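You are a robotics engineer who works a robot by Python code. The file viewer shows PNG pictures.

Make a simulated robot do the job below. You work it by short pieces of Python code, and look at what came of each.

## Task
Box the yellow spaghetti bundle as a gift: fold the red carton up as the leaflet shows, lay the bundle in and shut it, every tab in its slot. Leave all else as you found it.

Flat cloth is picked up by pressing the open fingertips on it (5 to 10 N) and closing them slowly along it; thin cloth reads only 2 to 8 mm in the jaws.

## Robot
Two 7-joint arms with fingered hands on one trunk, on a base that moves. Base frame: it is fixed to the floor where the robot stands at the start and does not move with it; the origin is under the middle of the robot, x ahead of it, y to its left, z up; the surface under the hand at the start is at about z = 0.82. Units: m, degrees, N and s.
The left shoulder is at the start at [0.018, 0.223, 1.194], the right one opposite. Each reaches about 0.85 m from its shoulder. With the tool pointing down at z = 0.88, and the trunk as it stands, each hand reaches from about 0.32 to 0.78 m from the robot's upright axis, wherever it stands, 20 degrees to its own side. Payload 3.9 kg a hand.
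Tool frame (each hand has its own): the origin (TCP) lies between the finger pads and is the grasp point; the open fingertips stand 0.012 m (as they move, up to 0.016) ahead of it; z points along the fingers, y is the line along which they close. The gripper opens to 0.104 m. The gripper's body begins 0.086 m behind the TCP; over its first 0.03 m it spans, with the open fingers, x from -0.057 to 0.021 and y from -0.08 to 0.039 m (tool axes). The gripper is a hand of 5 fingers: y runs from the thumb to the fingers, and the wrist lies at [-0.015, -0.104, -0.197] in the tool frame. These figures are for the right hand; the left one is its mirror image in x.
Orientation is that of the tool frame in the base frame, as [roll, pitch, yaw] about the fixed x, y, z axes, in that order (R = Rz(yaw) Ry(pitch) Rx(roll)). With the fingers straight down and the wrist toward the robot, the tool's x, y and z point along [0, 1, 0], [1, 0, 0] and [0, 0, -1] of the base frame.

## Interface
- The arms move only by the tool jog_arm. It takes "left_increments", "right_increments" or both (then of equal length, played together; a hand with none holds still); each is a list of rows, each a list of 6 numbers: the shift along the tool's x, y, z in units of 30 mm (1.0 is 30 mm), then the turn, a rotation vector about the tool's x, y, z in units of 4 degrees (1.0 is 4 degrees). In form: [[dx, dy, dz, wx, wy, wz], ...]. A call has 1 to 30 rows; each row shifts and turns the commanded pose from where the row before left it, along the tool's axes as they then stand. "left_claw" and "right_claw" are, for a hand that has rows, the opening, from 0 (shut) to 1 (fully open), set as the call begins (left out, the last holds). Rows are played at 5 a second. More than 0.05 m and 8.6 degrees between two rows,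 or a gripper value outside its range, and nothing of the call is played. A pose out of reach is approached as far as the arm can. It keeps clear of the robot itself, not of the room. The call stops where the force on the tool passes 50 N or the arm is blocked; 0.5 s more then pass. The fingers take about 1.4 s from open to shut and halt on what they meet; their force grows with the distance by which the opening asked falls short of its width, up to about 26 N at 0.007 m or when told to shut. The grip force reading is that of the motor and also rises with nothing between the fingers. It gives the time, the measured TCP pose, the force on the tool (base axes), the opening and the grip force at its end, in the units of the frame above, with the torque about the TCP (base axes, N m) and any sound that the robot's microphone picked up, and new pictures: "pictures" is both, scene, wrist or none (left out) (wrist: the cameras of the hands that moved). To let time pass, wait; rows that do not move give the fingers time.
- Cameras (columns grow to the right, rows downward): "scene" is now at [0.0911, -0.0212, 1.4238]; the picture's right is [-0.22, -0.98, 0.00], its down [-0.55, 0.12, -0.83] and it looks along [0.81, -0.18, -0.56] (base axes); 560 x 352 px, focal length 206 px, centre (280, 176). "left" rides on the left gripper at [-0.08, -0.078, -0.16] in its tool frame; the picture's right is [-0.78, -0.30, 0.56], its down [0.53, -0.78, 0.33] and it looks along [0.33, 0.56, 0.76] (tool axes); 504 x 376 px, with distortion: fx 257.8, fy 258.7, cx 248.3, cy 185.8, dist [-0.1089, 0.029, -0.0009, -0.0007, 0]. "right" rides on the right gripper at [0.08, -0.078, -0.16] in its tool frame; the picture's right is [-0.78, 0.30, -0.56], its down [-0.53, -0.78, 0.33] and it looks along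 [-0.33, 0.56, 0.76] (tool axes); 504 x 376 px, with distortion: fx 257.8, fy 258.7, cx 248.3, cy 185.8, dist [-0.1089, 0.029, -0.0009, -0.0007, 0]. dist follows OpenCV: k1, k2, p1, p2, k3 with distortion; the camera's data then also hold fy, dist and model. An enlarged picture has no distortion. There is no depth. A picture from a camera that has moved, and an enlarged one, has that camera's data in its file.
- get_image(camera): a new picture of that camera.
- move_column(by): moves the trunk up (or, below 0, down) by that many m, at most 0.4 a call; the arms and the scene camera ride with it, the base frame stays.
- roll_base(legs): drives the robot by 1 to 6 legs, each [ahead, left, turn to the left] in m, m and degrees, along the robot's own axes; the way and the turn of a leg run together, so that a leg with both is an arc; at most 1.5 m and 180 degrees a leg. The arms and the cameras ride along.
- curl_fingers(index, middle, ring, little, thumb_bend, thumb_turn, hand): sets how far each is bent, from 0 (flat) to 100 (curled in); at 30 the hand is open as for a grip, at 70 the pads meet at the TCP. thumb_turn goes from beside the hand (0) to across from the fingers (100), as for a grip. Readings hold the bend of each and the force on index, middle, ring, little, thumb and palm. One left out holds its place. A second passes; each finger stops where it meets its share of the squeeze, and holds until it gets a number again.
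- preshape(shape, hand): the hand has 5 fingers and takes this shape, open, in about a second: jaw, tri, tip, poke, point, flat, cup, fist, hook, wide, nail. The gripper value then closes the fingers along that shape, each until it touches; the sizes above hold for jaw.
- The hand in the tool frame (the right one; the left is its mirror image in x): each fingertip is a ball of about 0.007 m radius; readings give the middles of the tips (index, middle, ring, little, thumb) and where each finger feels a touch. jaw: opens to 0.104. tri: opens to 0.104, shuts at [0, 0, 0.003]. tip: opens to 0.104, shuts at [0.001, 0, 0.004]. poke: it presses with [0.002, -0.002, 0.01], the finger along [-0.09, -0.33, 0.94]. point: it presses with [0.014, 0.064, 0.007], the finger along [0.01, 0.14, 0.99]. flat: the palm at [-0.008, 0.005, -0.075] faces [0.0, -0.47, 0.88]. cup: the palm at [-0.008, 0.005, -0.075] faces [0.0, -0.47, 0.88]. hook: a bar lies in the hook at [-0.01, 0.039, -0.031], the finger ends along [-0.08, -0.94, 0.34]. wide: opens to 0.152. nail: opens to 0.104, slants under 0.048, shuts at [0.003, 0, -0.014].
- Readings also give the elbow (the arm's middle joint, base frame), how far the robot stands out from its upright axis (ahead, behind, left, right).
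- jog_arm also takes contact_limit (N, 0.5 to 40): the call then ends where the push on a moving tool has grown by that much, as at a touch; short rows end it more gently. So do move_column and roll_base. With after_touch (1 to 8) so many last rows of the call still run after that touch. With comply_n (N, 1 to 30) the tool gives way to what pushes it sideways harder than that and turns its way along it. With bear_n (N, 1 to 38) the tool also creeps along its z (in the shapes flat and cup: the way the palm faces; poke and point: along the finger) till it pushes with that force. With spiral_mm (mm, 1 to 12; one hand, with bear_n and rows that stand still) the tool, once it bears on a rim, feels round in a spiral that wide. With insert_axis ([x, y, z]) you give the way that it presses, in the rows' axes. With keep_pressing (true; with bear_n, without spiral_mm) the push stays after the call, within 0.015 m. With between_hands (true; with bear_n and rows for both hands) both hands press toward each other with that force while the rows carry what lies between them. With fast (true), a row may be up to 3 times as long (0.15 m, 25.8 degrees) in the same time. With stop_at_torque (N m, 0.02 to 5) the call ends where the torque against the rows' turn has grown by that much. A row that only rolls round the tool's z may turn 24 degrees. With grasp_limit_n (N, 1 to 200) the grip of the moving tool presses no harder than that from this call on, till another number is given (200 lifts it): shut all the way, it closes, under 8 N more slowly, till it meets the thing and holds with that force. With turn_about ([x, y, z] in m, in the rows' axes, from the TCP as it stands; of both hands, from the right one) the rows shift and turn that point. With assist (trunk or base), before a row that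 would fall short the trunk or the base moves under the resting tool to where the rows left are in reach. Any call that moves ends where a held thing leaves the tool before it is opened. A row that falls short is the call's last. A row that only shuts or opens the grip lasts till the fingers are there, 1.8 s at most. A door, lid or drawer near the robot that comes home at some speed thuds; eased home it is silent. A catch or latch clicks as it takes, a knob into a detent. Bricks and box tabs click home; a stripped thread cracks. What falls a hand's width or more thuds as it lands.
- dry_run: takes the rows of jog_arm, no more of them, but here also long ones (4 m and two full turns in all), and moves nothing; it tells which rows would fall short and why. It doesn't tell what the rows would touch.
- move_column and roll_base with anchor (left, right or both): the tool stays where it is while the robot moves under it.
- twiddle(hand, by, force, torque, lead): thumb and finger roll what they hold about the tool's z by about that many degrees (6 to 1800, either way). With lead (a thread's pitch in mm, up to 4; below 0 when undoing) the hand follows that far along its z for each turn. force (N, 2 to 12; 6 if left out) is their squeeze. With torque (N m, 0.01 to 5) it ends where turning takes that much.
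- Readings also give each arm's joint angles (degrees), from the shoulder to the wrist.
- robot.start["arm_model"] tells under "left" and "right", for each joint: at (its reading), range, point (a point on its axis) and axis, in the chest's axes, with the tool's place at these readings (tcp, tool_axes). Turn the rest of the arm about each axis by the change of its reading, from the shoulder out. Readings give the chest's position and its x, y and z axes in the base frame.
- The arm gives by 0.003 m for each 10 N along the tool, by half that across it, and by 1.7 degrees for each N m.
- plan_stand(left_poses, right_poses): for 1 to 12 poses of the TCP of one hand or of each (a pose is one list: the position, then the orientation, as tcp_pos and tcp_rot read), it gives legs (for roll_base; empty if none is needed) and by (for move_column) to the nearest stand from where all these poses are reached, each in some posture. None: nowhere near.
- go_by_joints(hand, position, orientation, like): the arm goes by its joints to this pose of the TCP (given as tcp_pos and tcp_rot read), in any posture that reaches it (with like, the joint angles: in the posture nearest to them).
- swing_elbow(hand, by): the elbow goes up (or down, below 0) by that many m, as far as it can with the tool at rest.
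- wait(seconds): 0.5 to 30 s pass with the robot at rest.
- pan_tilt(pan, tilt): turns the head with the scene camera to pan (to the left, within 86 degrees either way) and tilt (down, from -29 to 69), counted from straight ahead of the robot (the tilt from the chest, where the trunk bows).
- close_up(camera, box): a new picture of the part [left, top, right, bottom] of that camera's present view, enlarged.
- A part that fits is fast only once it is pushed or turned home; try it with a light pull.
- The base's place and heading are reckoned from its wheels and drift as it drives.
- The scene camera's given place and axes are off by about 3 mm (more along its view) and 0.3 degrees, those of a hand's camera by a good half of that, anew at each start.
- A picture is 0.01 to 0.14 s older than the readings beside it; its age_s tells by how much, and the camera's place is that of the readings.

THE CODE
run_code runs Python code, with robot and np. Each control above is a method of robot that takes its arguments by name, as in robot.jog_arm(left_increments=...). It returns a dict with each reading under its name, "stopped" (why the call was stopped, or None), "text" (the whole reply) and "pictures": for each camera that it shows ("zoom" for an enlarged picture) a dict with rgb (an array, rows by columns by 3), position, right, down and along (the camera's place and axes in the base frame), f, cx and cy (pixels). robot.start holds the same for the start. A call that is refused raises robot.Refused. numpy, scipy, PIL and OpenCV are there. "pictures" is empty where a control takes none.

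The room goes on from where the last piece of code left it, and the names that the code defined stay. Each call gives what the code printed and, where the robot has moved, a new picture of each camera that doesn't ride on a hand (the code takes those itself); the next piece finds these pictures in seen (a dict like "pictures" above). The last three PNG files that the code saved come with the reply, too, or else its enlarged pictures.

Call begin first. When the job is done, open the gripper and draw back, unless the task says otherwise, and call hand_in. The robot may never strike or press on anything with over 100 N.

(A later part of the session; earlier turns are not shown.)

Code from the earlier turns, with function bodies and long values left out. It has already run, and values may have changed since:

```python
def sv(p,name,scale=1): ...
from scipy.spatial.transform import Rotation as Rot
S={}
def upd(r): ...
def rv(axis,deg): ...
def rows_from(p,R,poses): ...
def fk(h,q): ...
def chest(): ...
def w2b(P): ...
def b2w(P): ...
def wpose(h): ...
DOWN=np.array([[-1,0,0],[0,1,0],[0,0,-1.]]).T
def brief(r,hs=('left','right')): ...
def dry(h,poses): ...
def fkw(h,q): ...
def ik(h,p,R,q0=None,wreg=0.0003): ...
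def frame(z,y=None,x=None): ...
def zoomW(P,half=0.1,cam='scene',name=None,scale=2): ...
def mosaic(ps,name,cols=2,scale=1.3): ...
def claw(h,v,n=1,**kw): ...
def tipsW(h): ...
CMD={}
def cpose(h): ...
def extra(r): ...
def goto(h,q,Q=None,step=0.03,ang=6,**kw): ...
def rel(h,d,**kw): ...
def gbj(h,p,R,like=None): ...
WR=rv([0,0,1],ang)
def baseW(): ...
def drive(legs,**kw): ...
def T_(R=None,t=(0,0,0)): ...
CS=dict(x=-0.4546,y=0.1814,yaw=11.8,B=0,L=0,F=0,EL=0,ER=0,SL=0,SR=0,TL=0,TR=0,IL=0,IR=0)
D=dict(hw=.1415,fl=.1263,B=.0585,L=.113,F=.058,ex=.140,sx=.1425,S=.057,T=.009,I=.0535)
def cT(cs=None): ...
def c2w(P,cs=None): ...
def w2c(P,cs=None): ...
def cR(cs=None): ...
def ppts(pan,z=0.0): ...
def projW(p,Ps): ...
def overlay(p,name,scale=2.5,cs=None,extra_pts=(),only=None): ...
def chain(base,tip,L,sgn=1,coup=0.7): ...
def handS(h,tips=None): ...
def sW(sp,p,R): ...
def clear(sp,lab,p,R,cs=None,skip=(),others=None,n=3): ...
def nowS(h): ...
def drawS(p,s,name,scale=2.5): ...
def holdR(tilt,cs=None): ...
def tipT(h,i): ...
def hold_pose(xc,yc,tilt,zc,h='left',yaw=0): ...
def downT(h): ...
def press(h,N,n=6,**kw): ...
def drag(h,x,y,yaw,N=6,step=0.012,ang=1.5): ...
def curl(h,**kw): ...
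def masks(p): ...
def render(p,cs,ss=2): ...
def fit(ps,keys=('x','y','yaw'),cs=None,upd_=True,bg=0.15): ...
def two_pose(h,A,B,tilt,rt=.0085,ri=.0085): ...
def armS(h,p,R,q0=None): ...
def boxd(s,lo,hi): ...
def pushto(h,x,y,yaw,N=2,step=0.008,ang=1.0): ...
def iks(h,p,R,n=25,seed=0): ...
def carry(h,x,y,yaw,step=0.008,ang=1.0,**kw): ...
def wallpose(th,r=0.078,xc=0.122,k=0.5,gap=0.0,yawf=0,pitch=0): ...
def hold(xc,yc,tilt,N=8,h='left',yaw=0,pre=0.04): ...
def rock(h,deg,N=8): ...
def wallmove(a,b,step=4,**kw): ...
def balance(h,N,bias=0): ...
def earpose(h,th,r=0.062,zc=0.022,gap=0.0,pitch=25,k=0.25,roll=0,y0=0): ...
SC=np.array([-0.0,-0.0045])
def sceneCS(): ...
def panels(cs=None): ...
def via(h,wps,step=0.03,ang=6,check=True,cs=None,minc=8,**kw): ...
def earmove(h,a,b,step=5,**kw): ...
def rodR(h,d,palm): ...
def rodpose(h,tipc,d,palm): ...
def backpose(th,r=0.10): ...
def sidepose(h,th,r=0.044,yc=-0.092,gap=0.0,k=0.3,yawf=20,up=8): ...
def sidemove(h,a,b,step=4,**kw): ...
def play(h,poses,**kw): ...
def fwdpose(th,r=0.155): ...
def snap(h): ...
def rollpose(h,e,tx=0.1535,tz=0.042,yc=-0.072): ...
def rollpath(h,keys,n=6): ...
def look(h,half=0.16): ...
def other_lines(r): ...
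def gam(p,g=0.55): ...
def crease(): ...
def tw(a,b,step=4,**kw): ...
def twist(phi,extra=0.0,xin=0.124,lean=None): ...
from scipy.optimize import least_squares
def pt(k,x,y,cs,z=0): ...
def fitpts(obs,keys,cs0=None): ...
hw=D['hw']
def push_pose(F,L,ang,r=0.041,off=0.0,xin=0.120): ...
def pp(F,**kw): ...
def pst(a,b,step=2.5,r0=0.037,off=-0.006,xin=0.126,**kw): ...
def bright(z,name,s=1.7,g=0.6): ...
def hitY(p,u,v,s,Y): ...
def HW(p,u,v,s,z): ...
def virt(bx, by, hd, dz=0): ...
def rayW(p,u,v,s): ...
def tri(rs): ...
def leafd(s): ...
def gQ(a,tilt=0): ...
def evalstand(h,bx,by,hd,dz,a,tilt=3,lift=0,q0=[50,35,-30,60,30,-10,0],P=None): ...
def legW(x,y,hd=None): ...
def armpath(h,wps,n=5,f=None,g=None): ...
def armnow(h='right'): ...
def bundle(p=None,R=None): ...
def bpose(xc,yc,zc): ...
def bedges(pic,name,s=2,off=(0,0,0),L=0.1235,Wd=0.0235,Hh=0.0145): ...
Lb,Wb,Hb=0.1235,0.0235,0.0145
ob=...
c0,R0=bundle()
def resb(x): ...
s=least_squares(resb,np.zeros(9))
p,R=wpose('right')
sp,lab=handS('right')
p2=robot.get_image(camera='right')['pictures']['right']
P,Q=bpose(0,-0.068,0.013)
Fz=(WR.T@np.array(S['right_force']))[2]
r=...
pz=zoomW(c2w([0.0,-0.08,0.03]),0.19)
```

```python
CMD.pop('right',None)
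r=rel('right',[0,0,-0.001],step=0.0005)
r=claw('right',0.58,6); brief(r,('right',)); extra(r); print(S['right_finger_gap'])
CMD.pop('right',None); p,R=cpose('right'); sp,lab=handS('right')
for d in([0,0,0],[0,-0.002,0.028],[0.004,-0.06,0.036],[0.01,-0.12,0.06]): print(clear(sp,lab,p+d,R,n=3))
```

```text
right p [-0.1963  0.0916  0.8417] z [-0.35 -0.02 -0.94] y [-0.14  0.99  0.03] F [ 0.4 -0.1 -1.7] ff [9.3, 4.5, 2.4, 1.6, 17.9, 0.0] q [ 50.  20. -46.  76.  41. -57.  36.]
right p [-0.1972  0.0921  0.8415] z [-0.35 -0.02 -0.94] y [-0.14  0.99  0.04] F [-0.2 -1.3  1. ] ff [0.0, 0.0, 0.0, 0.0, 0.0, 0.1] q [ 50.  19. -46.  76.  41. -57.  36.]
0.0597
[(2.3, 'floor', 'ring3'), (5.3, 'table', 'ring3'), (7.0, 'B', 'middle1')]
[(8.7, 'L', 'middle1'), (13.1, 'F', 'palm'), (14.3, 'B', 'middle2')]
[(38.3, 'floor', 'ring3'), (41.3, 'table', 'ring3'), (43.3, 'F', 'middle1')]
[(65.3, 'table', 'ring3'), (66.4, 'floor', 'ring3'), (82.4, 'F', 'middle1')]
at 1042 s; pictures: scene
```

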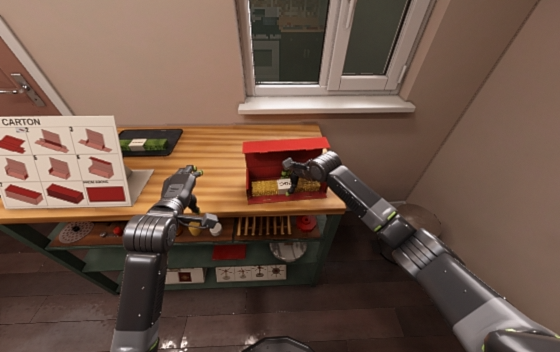

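```python
r=goto('right',p+[0,-0.003,0.033],R,step=0.005); extra(r)
r=goto('right',p+[0.001,-0.02,0.037],R,step=0.005); extra(r)
via('right',[(p+[0.004,-0.06,0.042],R),(p+[0.02,-0.12,0.07],R),(p+[0.15,-0.13,0.12],R)],step=0.02,minc=5)
pz=zoomW(c2w([0.0,-0.06,0.07]),0.22); sv(pz,'b.png',2)
```

```text
right p [-0.1963  0.0872  0.8745] z [-0.35 -0.02 -0.94] y [-0.14  0.99  0.04] F [-0.9 -0.7  0.9] ff [0.1, 0.1, 0.0, 0.0, 0.0, 0.1] q [ 52.  20. -45.  79.  42. -62.  37.]
right p [-0.1956  0.07    0.878 ] z [-0.35 -0.02 -0.93] y [-0.14  0.99  0.04] F [-0.5  0.3  0.2] ff [0.0, 0.0, 0.0, 0.0, 0.0, 0.0] q [ 50.  22. -45.  85.  41. -64.  40.]
min clear (19.6, 'F', 'palm') at 0 / 14
right p [-0.0475 -0.0404  0.9621] z [-0.35 -0.01 -0.94] y [-0.14  0.99  0.04] F [ 0.1 -0.4  0.3] ff [0.1, 0.1, 0.0, 0.0, 0.1, 0.1] q [ 39.  52. -29. 115.  60. -71.  40.]
at 1049 s; pictures: scene, b.png
```

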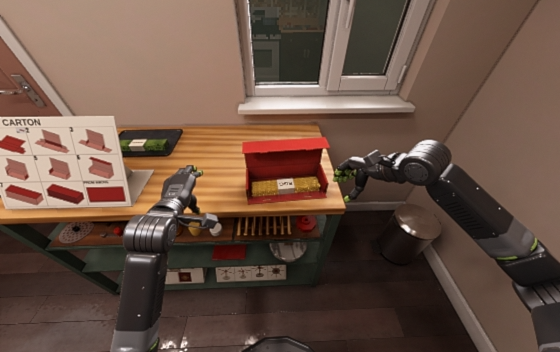

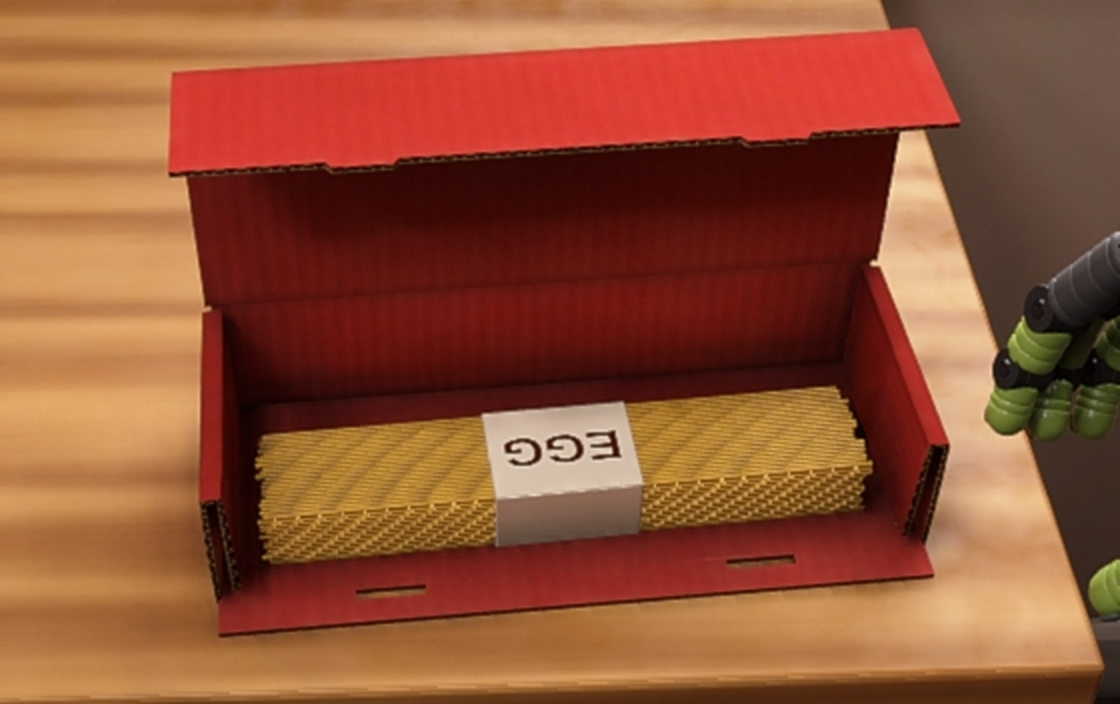

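```python
obs=[(pz,2,True,'floor',-hw,-D['fl'],219,634),(pz,2,True,'floor',hw,-D['fl'],934,575),(pz,2,True,'floor',-0.0745,-0.1125,391,592),(pz,2,True,'floor',0.0745,-0.1125,761,561),
(pz,2,True,'F',-hw,D['F'],168,175),(pz,2,True,'F',hw,D['F'],960,125),(pz,2,True,'F',-hw,0,172,74),(pz,2,True,'F',hw,0,918,29)]
c1=fitpts(obs,['x','y','yaw','L','F']); CS.update(c1)
r=claw('right',1.0,5,grasp_limit_n=200); print(S['right_fingertips'])
JT=np.array(S['right_fingertips'])
def lidpose(L,off=0.0,s=None,xc=0.0):
    cs=dict(CS,L=L); s=np.interp(L,[2,40,68,95],[0.108,0.088,0.078,0.076]) if s is None else s
    Q=cR()@rv([1,0,0],np.interp(L,[0,90],[0,0]))@DOWN
    T,_=panels(cs)['L']; n=-T[:3,2]
    P=pt('L',xc,s,cs)-Q@JT[1]
    d=min((P+Q@JT[i]-T[:3,3])@n for i in range(3))
    return P+n*(0.0015+0.0072+off-d),Q,cs
sp,lab=handS('right')
for L in[2,10,20,40,60,75,90]:
    P,Q,cs=lidpose(L); print(L,np.round(w2c(P),3),clear(sp,lab,P,Q,cs,n=4))
P,Q,_=lidpose(CS['L'],0.008)
armpath('right',[(P+[0.03,-0.05,0.06],Q),(P+[0,0,0.04],Q),(P,Q),lidpose(45)[:2],lidpose(90)[:2]])
```

```text
{'x': -0.2021, 'y': 0.1619, 'yaw': 3.4204, 'L': 2.5741, 'F': 91.1138} res mm [ 0.5 -0.1 -0.4 -0.1 -0.1  0.   0.   0.4  0.2  0.  -0.3 -0.1 -0.1 -0.   0.1  0.2]
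[[0.0063, 0.0587, 0.0025], [-0.0114, 0.0589, 0.0038], [-0.0289, 0.0593, -0.0001], [-0.0416, 0.0542, -0.0178], [-0.0003, -0.0585, 0.0019]]
2 [-0.011 -0.049  0.173] [(-1.2, 'L', 'index3'), (-0.2, 'F', 'index3'), (101.2, 'B', 'middle3'), (153.5, 'IL', 'index3')]
10 [-0.011 -0.063  0.169] [(-2.2, 'L', 'index3'), (0.7, 'F', 'index3'), (97.1, 'B', 'middle3'), (150.0, 'IL', 'index3')]
20 [-0.011 -0.08   0.162] [(-0.5, 'L', 'index3'), (2.1, 'F', 'index2'), (91.9, 'B', 'middle3'), (144.9, 'IL', 'index3')]
40 [-0.011 -0.105  0.14 ] [(-0.0, 'L', 'middle3'), (9.8, 'F', 'index2'), (81.4, 'B', 'middle3'), (126.3, 'floor', 'middle3')]
60 [-0.011 -0.121  0.116] [(-0.0, 'L', 'middle3'), (20.1, 'F', 'index2'), (74.3, 'B', 'middle3'), (102.0, 'floor', 'middle3')]
75 [-0.011 -0.129  0.097] [(-0.0, 'L', 'middle3'), (27.3, 'F', 'index3'), (70.9, 'B', 'middle3'), (82.8, 'floor', 'middle3')]
90 [-0.011 -0.134  0.077] [(0.0, 'L', 'middle3'), (30.8, 'F', 'middle3'), (63.2, 'floor', 'middle3'), (66.2, 'table', 'middle3')]
[-0.09 -0.    0.99] [ 79.  52. -73. 109.  62. -65.  57.] 0 elb [ 0.22 -0.29  1.14] leaf 728 625 cart 174
[-0.14  0.03  1.02] [ 91.  39. -83.  99.  62. -71.  61.] 0 elb [ 0.16 -0.23  1.18] leaf 660 581 cart 187
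[-0.18  0.07  1.05] [100.  25. -88.  85.  65. -76.  60.] 0 elb [ 0.09 -0.2   1.22] leaf 591 515 cart 209
[-0.21  0.12  1.03] [ 95.  15. -84.  68.  61. -73.  53.] 0 elb [ 0.04 -0.18  1.2 ] leaf 542 465 cart 180
[-0.21  0.12  0.99] [ 89.  16. -83.  69.  56. -71.  54.] 0 elb [ 0.04 -0.18  1.17] leaf 533 456 cart 141
[-0.21  0.05  0.95] [ 87.  23. -87.  89.  51. -74.  67.] 0 elb [ 0.08 -0.19  1.15] leaf 552 476 cart 123
[-0.21  0.03  0.9 ] [ 78.  25. -86.  94.  42. -75.  70.] 0 elb [ 0.09 -0.2   1.1 ] leaf 549 473 cart 92
at 1051 s; pictures: scene
```

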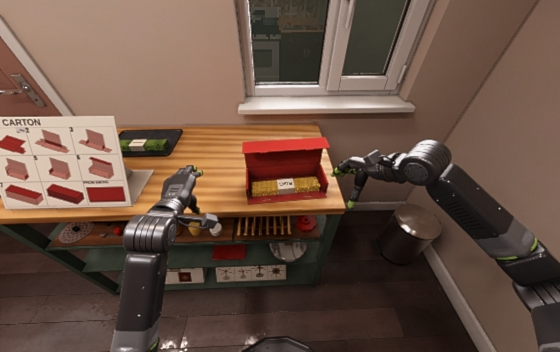

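```python
P,Q,_=lidpose(CS['L'],0.009)
p,R=cpose('right')
via('right',[(p+[-0.02,0.0,0.07],R),(P+[0.02,-0.03,0.05],Q),(P+[0,0,0.03],Q),(P,Q)],step=0.02,ang=5,minc=3)
def lid(a,b,step=1.5,off=0.0,**kw):
    n=max(1,int(np.ceil(abs(b-a)/step)))
    r=play('right',[lidpose(t,off)[:2] for t in np.linspace(a,b,n+1)],cont=False,**kw); print('   tips',np.round([w2c(t) for t in tipsW('right')[:3]],4).tolist()); extra(r); return r
r=lid(CS['L'],18)
pz=zoomW(c2w([0.0,-0.06,0.07]),0.22); overlay(pz,'a.png',2,dict(sceneCS(),L=18))
p2=robot.get_image(camera='right')['pictures']['right']; overlay(p2,'b.png',2,dict(CS,L=18))
```

```text
min clear (6.4, 'L', 'index3') at 17 / 18
right p [-0.2111  0.1188  0.9942] z [-0.01 -0.   -1.  ] y [-0.06  1.   -0.  ] F [ 0.3 -0.1  0.1] ff [0.0, 0.1, 0.0, 0.0, 0.0, 0.0] q [ 75.  11. -57.  70.  36. -84.  43.]
right p [-0.2077  0.0854  0.9836] z [-0.01 -0.   -1.  ] y [-0.06  1.   -0.  ] F [-0.4  1.9  1.8] ff [2.6, 0.1, 0.0, 0.0, 0.0, 0.0] q [ 71.  14. -57.  81.  35. -88.  47.]
   tips [[-0.0163, -0.0173, 0.1608], [0.0007, -0.0165, 0.159], [0.0176, -0.016, 0.1637]]
at 1060 s; pictures: scene, a.png, b.png
```

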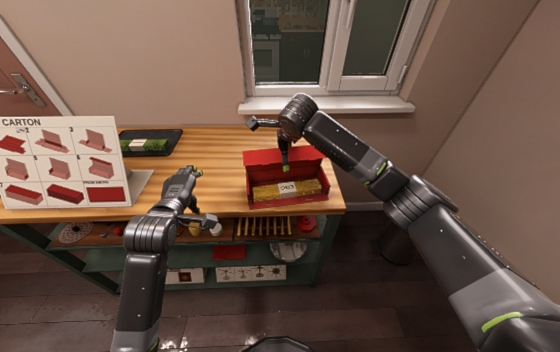

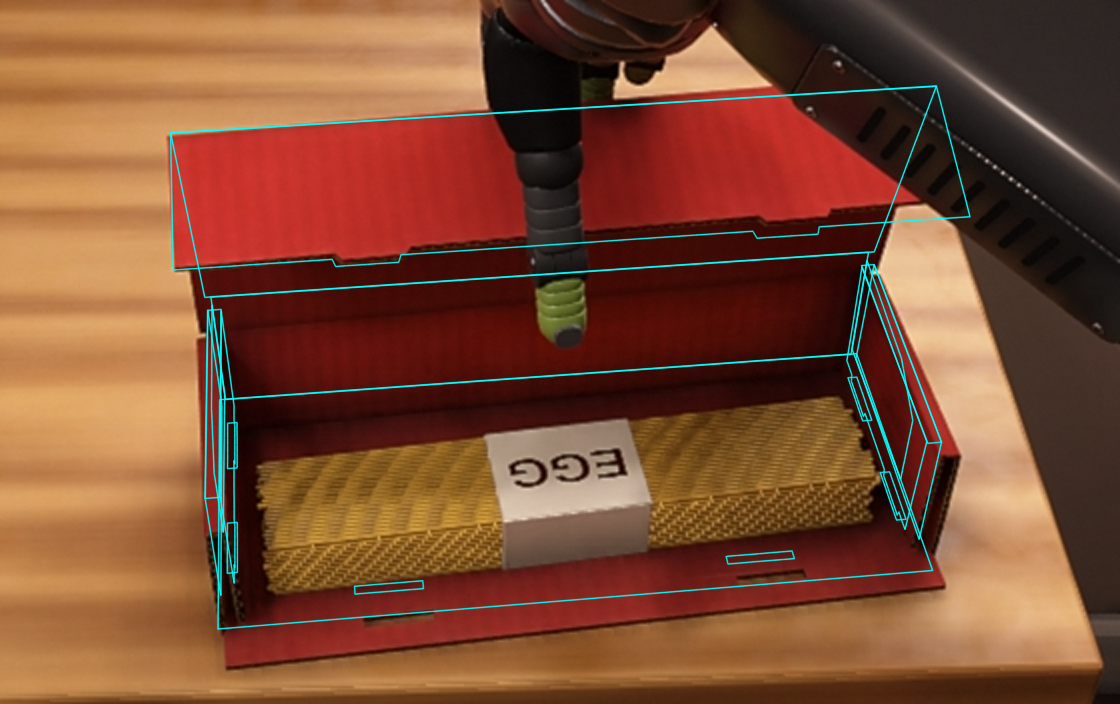

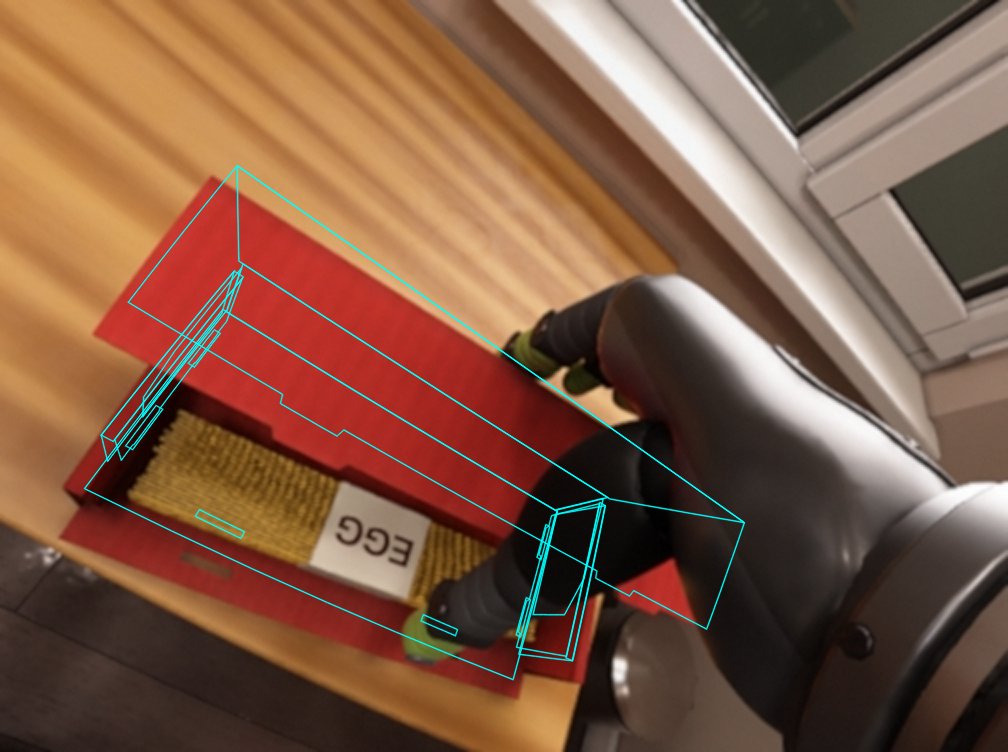

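```python
obs=[(pz,2,True,'floor',-hw,-D['fl'],226,667),(pz,2,True,'floor',hw,-D['fl'],945,587),(pz,2,True,'floor',0.0745,-0.1125,772,576),
(pz,2,True,'F',-hw,D['F'],173,270),(pz,2,True,'F',-hw,0,167,138),(p2,2,False,'floor',-hw,-D['fl'],60,538),(p2,2,False,'floor',hw,-D['fl'],517,697),(p2,2,False,'F',-hw,D['F'],95,333),(p2,2,False,'F',-hw,0,213,177),(p2,2,False,'floor',-0.0745,-0.1125,207,565)]
c1=fitpts(obs,['x','y','yaw','L','F'],dict(CS,L=14)); CS.update(c1)
r=upd(robot.preshape(shape='tip',hand='left')); r=claw('left',0.25,6); print(S['left_fingertips'],S['left_finger_gap'])
def wallhold(zc,a=60,xc=-0.1368,yc=-0.072):
    Q=cR()@gQ(-a,0); A=Q@tipT('left',0)-[0,0,.0072]; B=Q@tipT('left',4)-[0,0,.0078]
    d=A-B; ax=np.cross(d,cR()[:,1]); Q=rv(ax,np.degrees(np.arcsin(np.linalg.norm(ax)/np.linalg.norm(d))))@Q
    A=Q@tipT('left',0)-[0,0,.0072]; B=Q@tipT('left',4)-[0,0,.0078]
    return c2w([xc,yc,zc])-(A+B)/2,Q
print(w2c(pt('TL',-0.003,-0.07,CS,z=-0.0015)))
P,Q=wallhold(0.061); sp,lab=handS('left')
for L in(14,40,60,66): print(L,clear(sp,lab,P,Q,dict(CS,L=L),others=sW(handS('right')[0],*lidpose(L,xc=-0.01)[:2]),n=6))
armpath('left',[(P+[-0.06,-0.03,0.04],Q),(P+[-0.03,0,0.015],Q),(P,Q)])
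```

```text
{'x': -0.2031, 'y': 0.1459, 'yaw': 6.39, 'L': 12.5212, 'F': 88.7012} res mm [ 1.6  4.2  1.2  0.4  1.   2.2  0.3  0.4 -0.5  2.6  1.1 -1.5 -2.7 -2.2  1.3 -2.1  0.2  0.3 -0.2 -2.4]
[[-0.0001, 0.0201, 0.004], [0.0094, -0.0041, -0.0469], [0.0245, -0.0069, -0.0546], [0.0356, -0.0078, -0.0603], [0.0003, -0.0209, 0.0033]] 0.0223
[-0.1375 -0.07    0.062 ]
14 [(-1.2, 'TL', 'thumb3'), (2.0, 'IL', 'thumb3'), (2.5, 'SL', 'thumb3'), (3.1, 'EL', 'index3'), (33.1, 'L', 'index2'), (41.8, 'B', 'index2')]
40 [(-1.2, 'TL', 'thumb3'), (2.0, 'IL', 'thumb3'), (2.5, 'SL', 'thumb3'), (3.1, 'EL', 'index3'), (17.8, 'L', 'index2'), (25.5, 'F', 'thumb2')]
60 [(-1.2, 'TL', 'thumb3'), (2.0, 'IL', 'thumb3'), (2.5, 'SL', 'thumb3'), (3.1, 'EL', 'index3'), (5.0, 'L', 'index2'), (6.4, 'F', 'thumb2')]
66 [(-1.2, 'TL', 'thumb3'), (1.4, 'L', 'index2'), (2.0, 'IL', 'thumb3'), (2.5, 'SL', 'thumb3'), (3.1, 'EL', 'index3'), (3.9, 'F', 'thumb2')]
[-0.45 -0.    0.94] [ 27.  47. -35. 122.  11. -57.  64.] 0 elb [-0.71 -0.39  0.97] leaf 341 252 cart 217
[-0.43  0.01  0.94] [ 30.  48. -34. 116.  28. -49.  65.] 0 elb [-0.71 -0.38  0.98] leaf 308 239 cart 209
[-0.41  0.02  0.93] [ 31.  47. -34. 107.  47. -41.  62.] 0 elb [-0.71 -0.38  0.98] leaf 270 230 cart 200
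[-0.39  0.03  0.93] [ 31.  42. -31.  98.  70. -38.  50.] 0 elb [-0.69 -0.37  0.97] leaf 230 230 cart 192
[-0.36  0.06  0.91] [ 36.  36. -36.  89.  68. -35.  48.] 0 elb [-0.66 -0.34  0.96] leaf 223 223 cart 150
[-0.33  0.06  0.89] [ 37.  34. -42.  88.  63. -32.  54.] 0 elb [-0.65 -0.33  0.96] leaf 242 242 cart 124
at 1065 s; pictures: scene
```

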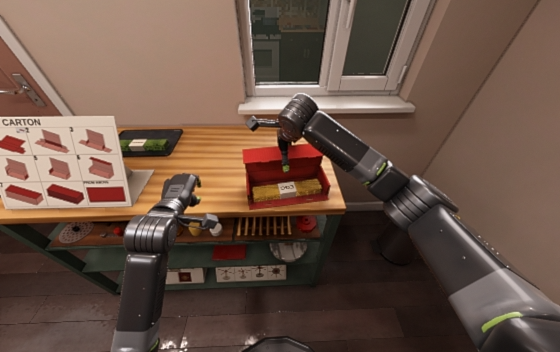

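```python
P,Q=wallhold(0.062,xc=-0.1362,yc=-0.074)
via('left',[(P+[-0.06,-0.03,0.04],Q),(P+[-0.025,0,0.015],Q),(P+[0,0,0.007],Q)],step=0.02,ang=6,minc=3)
pz=zoomW(c2w([-0.12,-0.07,0.05]),0.11); sv(pz,'a.png',2)
p1=robot.get_image(camera='left')['pictures']['left']; overlay(p1,'b.png',2)
print(np.round([w2c(t) for t in tipsW('left')[[0,4]]],4))
```

```text
min clear (6.8, 'TL', 'thumb3') at 16 / 17
left p [-0.3324  0.0573  0.8983] z [ 0.86  0.11 -0.5 ] y [-0.13  0.99 -0.01] F [-0.6 -0.4  0.5] ff [0.0, 0.0, 0.0, 0.0, 0.0, 0.1] q [ 26.  13. -10.  90.  52. -55.  35.]
[[-0.1352 -0.0535  0.0759]
 [-0.1351 -0.0945  0.0763]]
at 1069 s; pictures: scene, a.png, b.png
```

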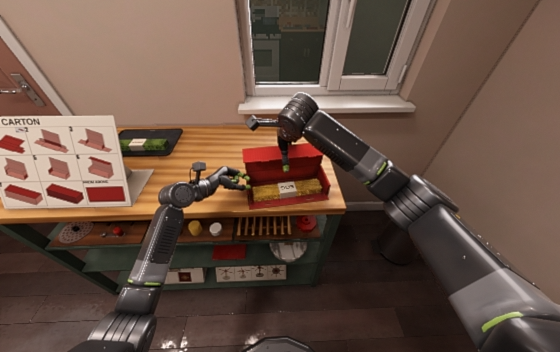

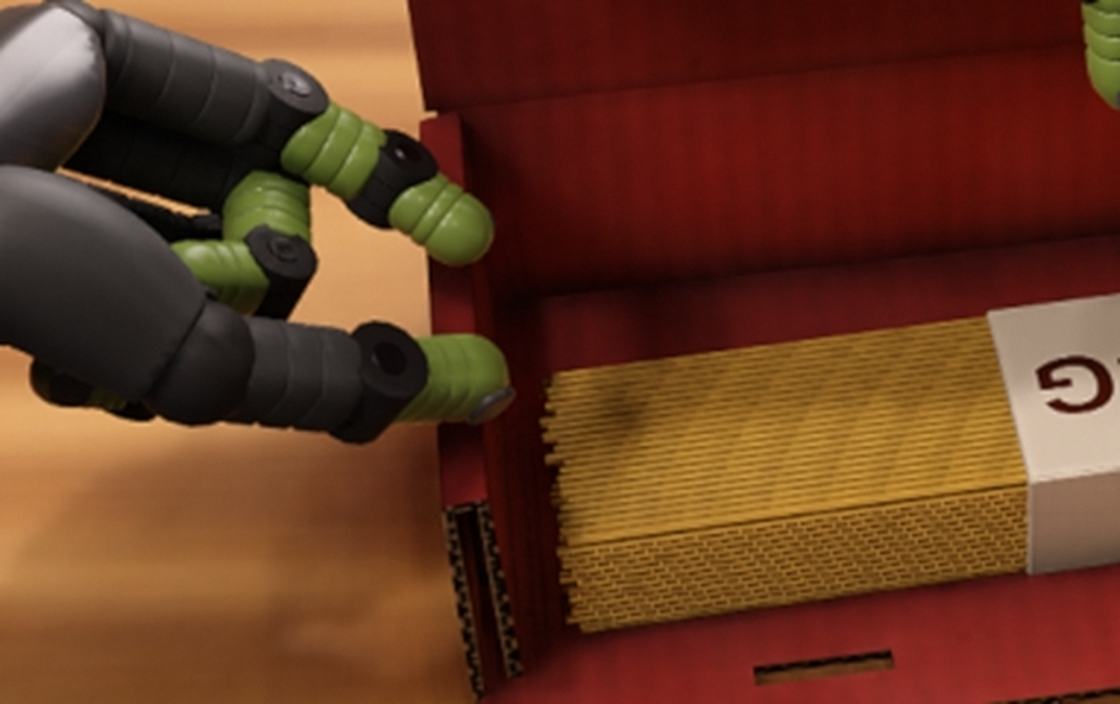

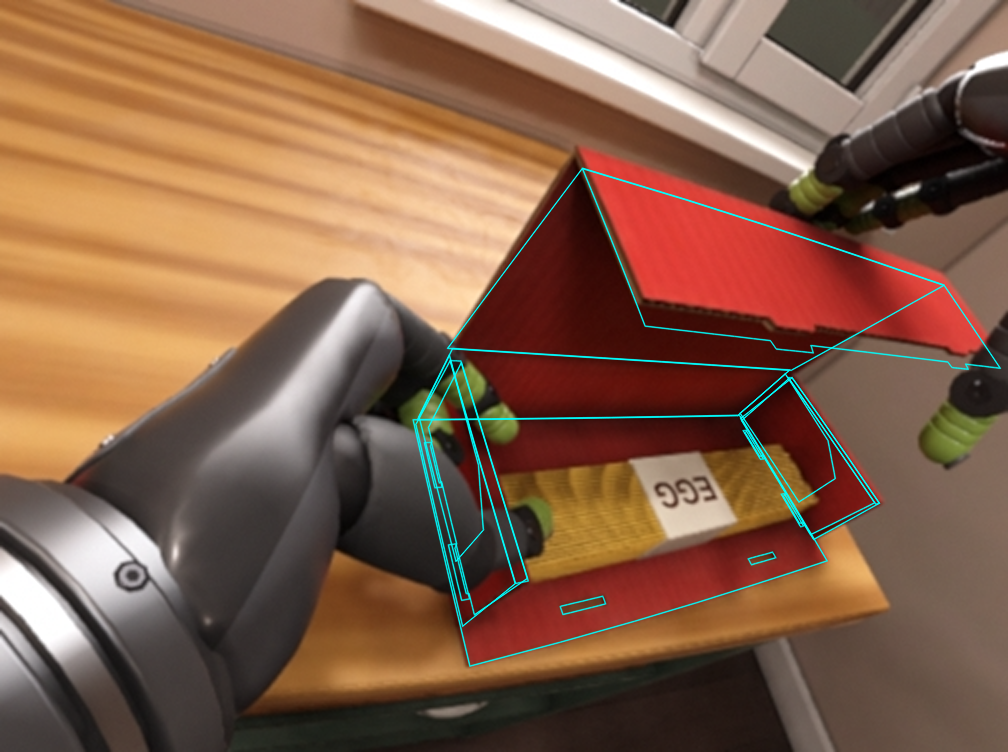

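```python
P,Q=wallhold(0.062,xc=-0.1378,yc=-0.074)
goto('left',P+[0,0,0.005],Q,quiet=True)
r=goto('left',P-[0,0,0.006],Q,step=0.001,contact_limit=3)
r=press('left',12,keep_pressing=True); print(np.round([w2c(t) for t in tipsW('left')[[0,4]]],4))
print(w2c(cpose('right')[0]),[np.round(w2c(lidpose(L,xc=0.0)[0]),4) for L in(12,14,16)])
```

```text
left p [-0.3354  0.0577  0.892 ] z [ 0.86  0.11 -0.5 ] y [-0.13  0.99 -0.01] F [ 1.3 -0.6  1. ] ff [0.8, 0.1, 0.0, 0.1, 0.3, 0.1] q [ 26.  13. -10.  89.  53. -54.  34.]
STOPPED stopped in row 11 (left hand): the force on the tool changed by as much as was asked; the commanded pose now lies on the row's line, as far along as the tool got
left p [-0.3346  0.0576  0.8881] z [ 0.86  0.12 -0.49] y [-0.14  0.99 -0.  ] F [ 2.   2.3 11.9] ff [9.2, 0.0, 0.1, 0.0, 1.9, 0.1] q [ 26.  13. -10.  88.  54. -53.  33.]
[[-0.1368 -0.0549  0.0676]
 [-0.1378 -0.0891  0.0682]]
[-0.0125 -0.0599  0.1636] [array([-0.0114, -0.0666,  0.1681]), array([-0.0114, -0.07  ,  0.1667]), array([-0.0114, -0.0732,  0.1652])]
at 1074 s; pictures: scene
```

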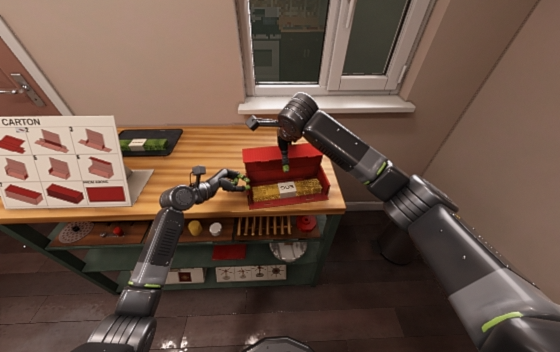

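```python
def lidpose(L,off=0.0,s=None,xc=0.0):
    cs=dict(CS,L=L); s=np.interp(L,[8,40,68,95],[0.1025,0.088,0.079,0.077]) if s is None else s
    Q=cR()@DOWN
    T,_=panels(cs)['L']; n=-T[:3,2]
    P=pt('L',xc,s,cs)-Q@JT[1]
    d=min((P+Q@JT[i]-T[:3,3])@n for i in range(3))
    return P+n*(0.0015+0.0072+off-d),Q,cs
print(w2c(lidpose(9)[0]))
r=lid(9,35); print(S['left_finger forces'],WR.T@np.array(S['left_force']))
pz=zoomW(c2w([0.0,-0.06,0.07]),0.22); overlay(pz,'a.png',2,dict(sceneCS(),L=35))
p1=robot.get_image(camera='left')['pictures']['left']; overlay(p1,'b.png',2,dict(CS,L=35))
```

```text
[-0.0114 -0.0611  0.1678]
right p [-0.2032  0.0449  0.968 ] z [-0.01  0.   -1.  ] y [-0.11  0.99  0.01] F [-1.5  3.1  3.7] ff [3.9, 0.0, 0.1, 0.0, 0.0, 0.0] q [ 67.  19. -57.  92.  35. -90.  49.]
   tips [[-0.016, -0.0496, 0.143], [-0.0006, -0.0408, 0.1442], [0.0164, -0.0403, 0.1484]]
[10.5, 0.0, 0.1, 0.0, 2.0, 0.0] [ 2.2022  0.6712 12.1   ]
at 1078 s; pictures: scene, a.png, b.png
```

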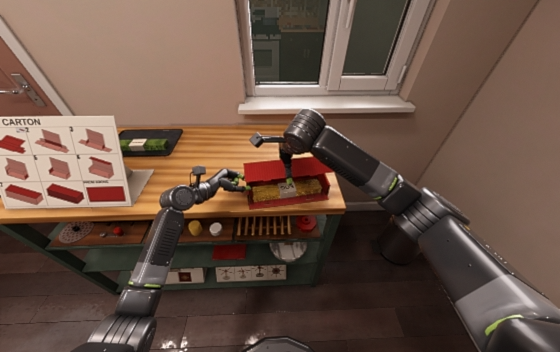

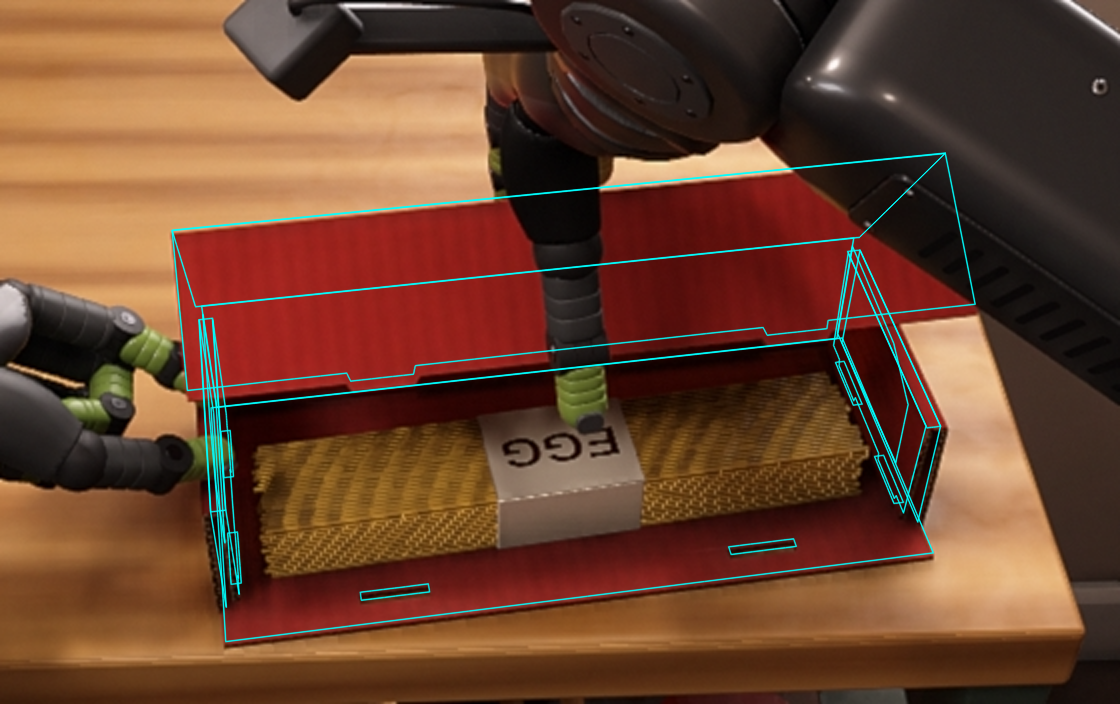

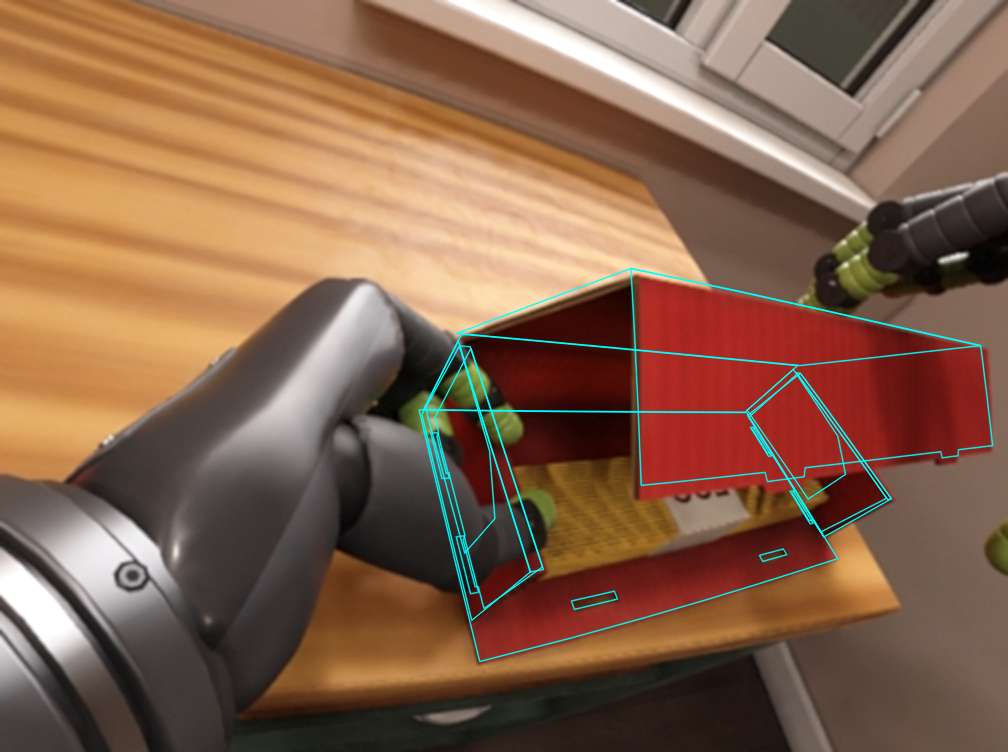

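```python
r=lid(35,51); print(S['left_finger forces'],WR.T@np.array(S['left_force']),S['right_fingertips'][0])
pz=zoomW(c2w([0.0,-0.06,0.07]),0.22); overlay(pz,'a.png',2,dict(sceneCS(),L=54))
p1=robot.get_image(camera='left')['pictures']['left']; overlay(p1,'b.png',2,dict(CS,L=54))
```

```text
right p [-0.2025  0.0279  0.9516] z [-0.  0. -1.] y [-0.11  0.99  0.  ] F [-0.2  0.6  3.3] ff [3.0, 0.0, 0.0, 0.0, 0.1, 0.0] q [ 64.  20. -57.  96.  34. -90.  51.]
   tips [[-0.0171, -0.0684, 0.1266], [-0.0018, -0.0578, 0.1277], [0.0152, -0.0573, 0.1319]]
[10.3, 0.0, 0.0, 0.1, 1.9, 0.0] [ 1.6419  0.1553 11.4   ] [0.0047, 0.049, 0.0049]
at 1081 s; pictures: scene, a.png, b.png
```

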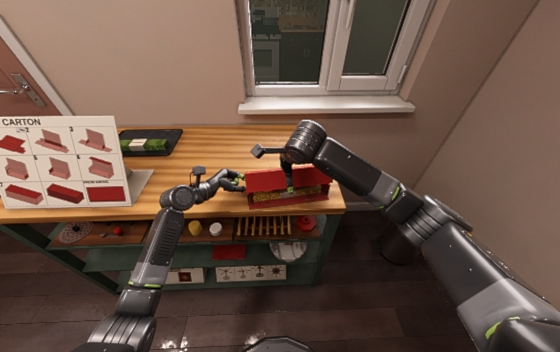

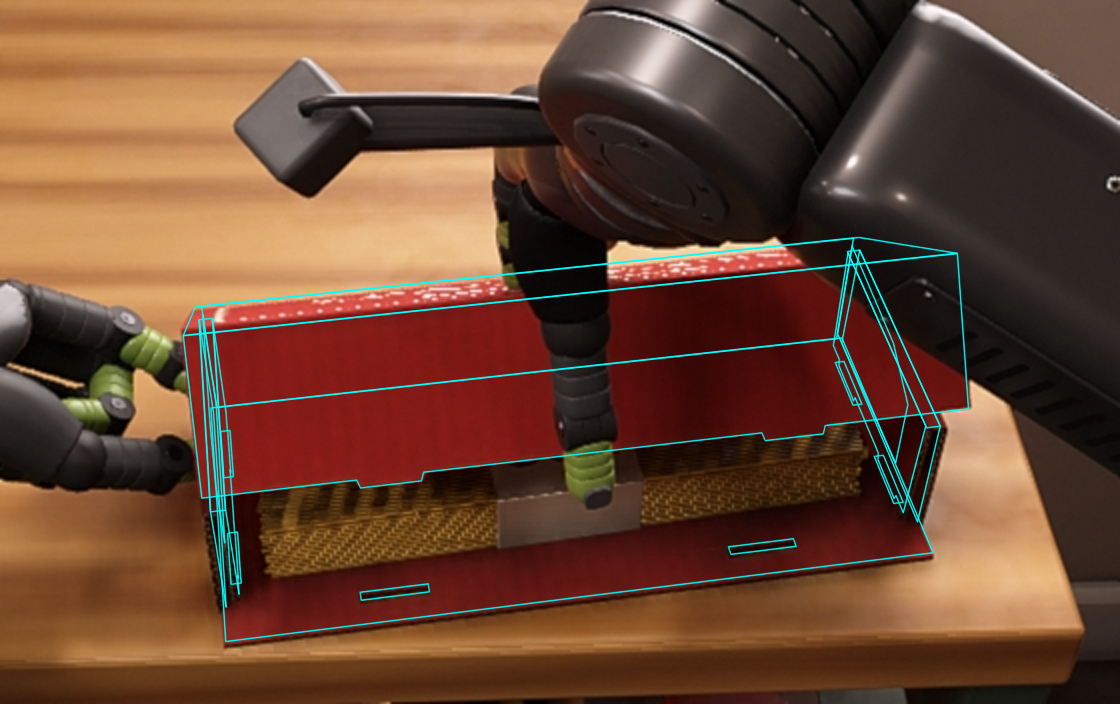

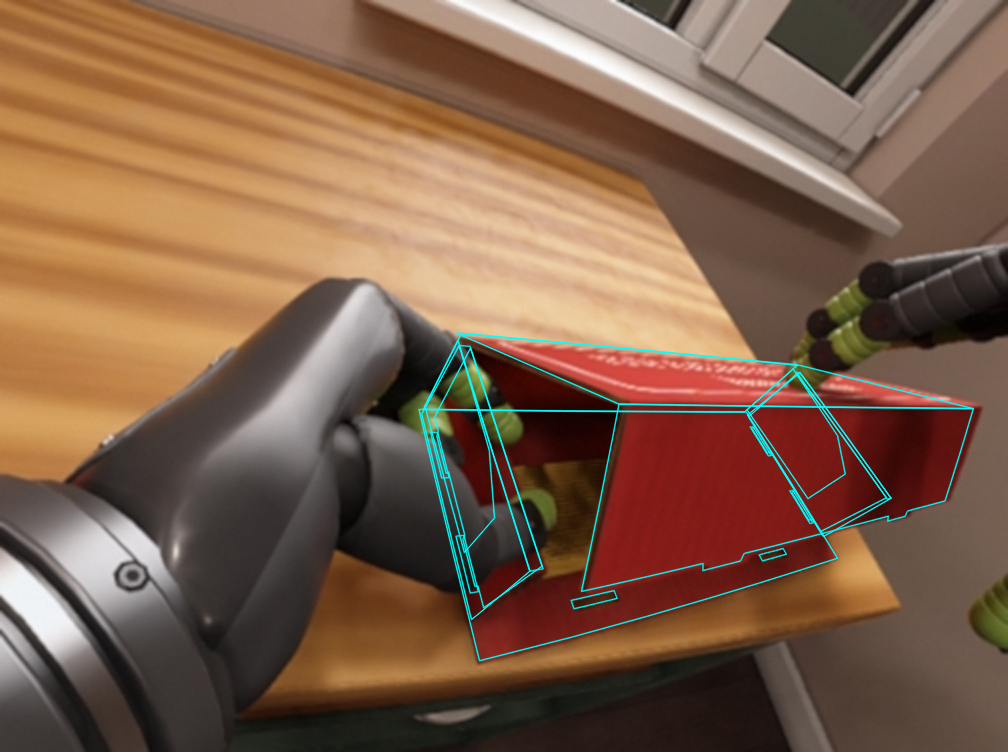

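```python
CMD.pop('left',None); p,R=cpose('left'); ex=cR()[:,0]
r=goto('left',p+[0,0,0.006],R,step=0.0015); 
r=goto('left',p+[0,0,0.007]-ex*0.045,R,step=0.008); extra(r)
r=lid(51,77); print(S['right_fingertips'][0])
pz=zoomW(c2w([0.0,-0.10,0.03]),0.18); overlay(pz,'a.png',2,dict(sceneCS(),L=78))
p1=robot.get_image(camera='left')['pictures']['left']; overlay(p1,'b.png',2,dict(CS,L=78))
```

```text
left p [-0.3347  0.0569  0.8906] z [ 0.86  0.11 -0.5 ] y [-0.13  0.99 -0.01] F [1.4 0.4 4.5] ff [4.5, 0.1, 0.0, 0.0, 0.8, 0.0] q [ 26.  13. -10.  89.  54. -53.  34.]
left p [-0.3792  0.0514  0.8912] z [ 0.86  0.11 -0.5 ] y [-0.13  0.99 -0.01] F [ 2.6 -0.4  3.6] ff [4.1, 0.1, 0.0, 0.0, 0.0, 0.0] q [ 24.  17.  -7.  89.  60. -55.  30.]
right p [-0.2003  0.0134  0.9181] z [-0.    0.01 -1.  ] y [-0.11  0.99  0.01] F [-0.1  3.4  4.7] ff [3.8, 1.0, 0.0, 0.0, 0.0, 0.0] q [ 60.  22. -59.  99.  30. -88.  53.]
   tips [[-0.0176, -0.0757, 0.095], [-0.0004, -0.0739, 0.0947], [0.0159, -0.072, 0.0989]]
[0.0059, 0.0562, 0.0034]
at 1089 s; pictures: scene, a.png, b.png
```

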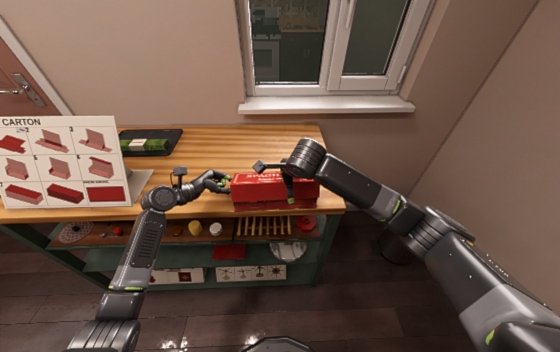

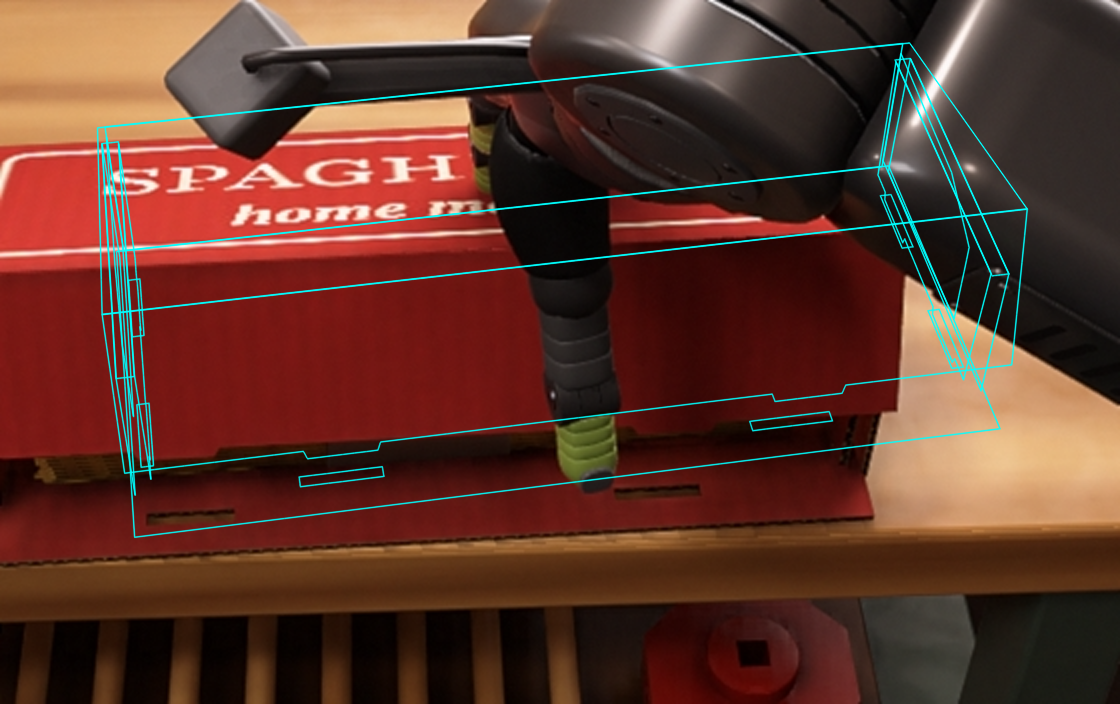

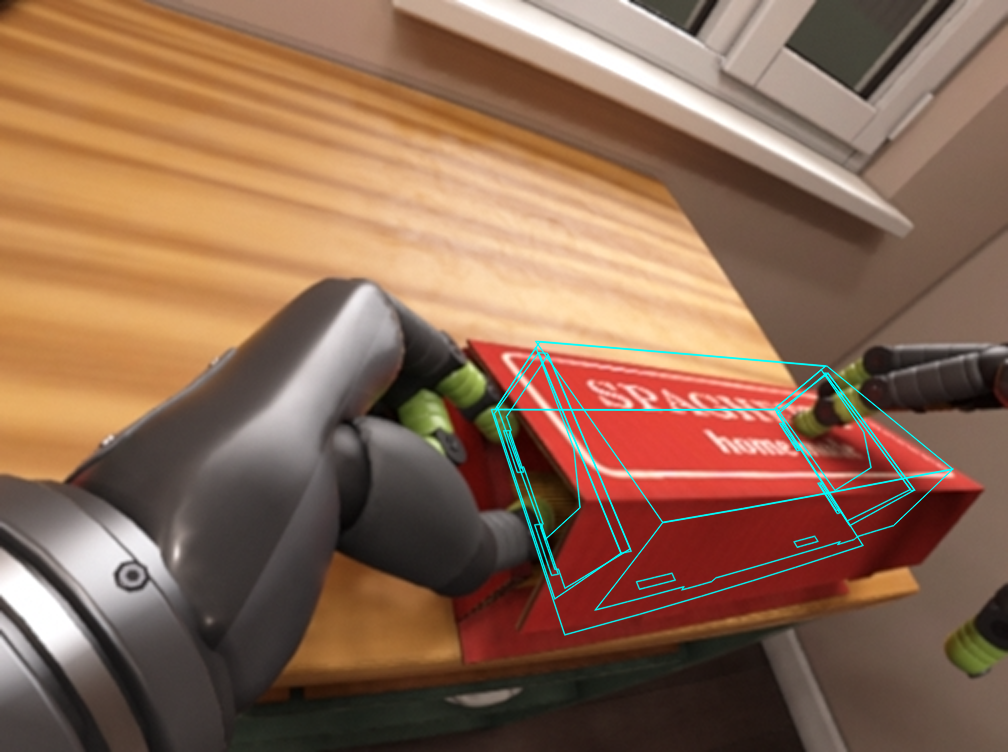

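```python
pz=zoomW(c2w([-0.045,-0.08,0.04]),0.21); sv(pz,'a.png',2)
p2=robot.get_image(camera='right')['pictures']['right']; sv(p2,'b.png',2)
r=upd(robot.wait(seconds=0.5)); brief(r)
```

```text
left p [-0.3787  0.051   0.8923] z [ 0.86  0.11 -0.5 ] y [-0.13  0.99 -0.01] F [ 3.8 -1.1  5.3] ff [7.6, 0.0, 0.0, 0.1, 0.0, 0.0] q [ 25.  17.  -7.  89.  60. -55.  30.]
right p [-0.2014  0.0141  0.9172] z [-0.    0.01 -1.  ] y [-0.11  0.99  0.01] F [-1.4  3.2  3.9] ff [4.5, 0.0, 0.0, 0.0, 0.0, 0.0] q [ 60.  22. -59.  99.  30. -88.  53.]
at 1090 s; pictures: scene, a.png, b.png
```

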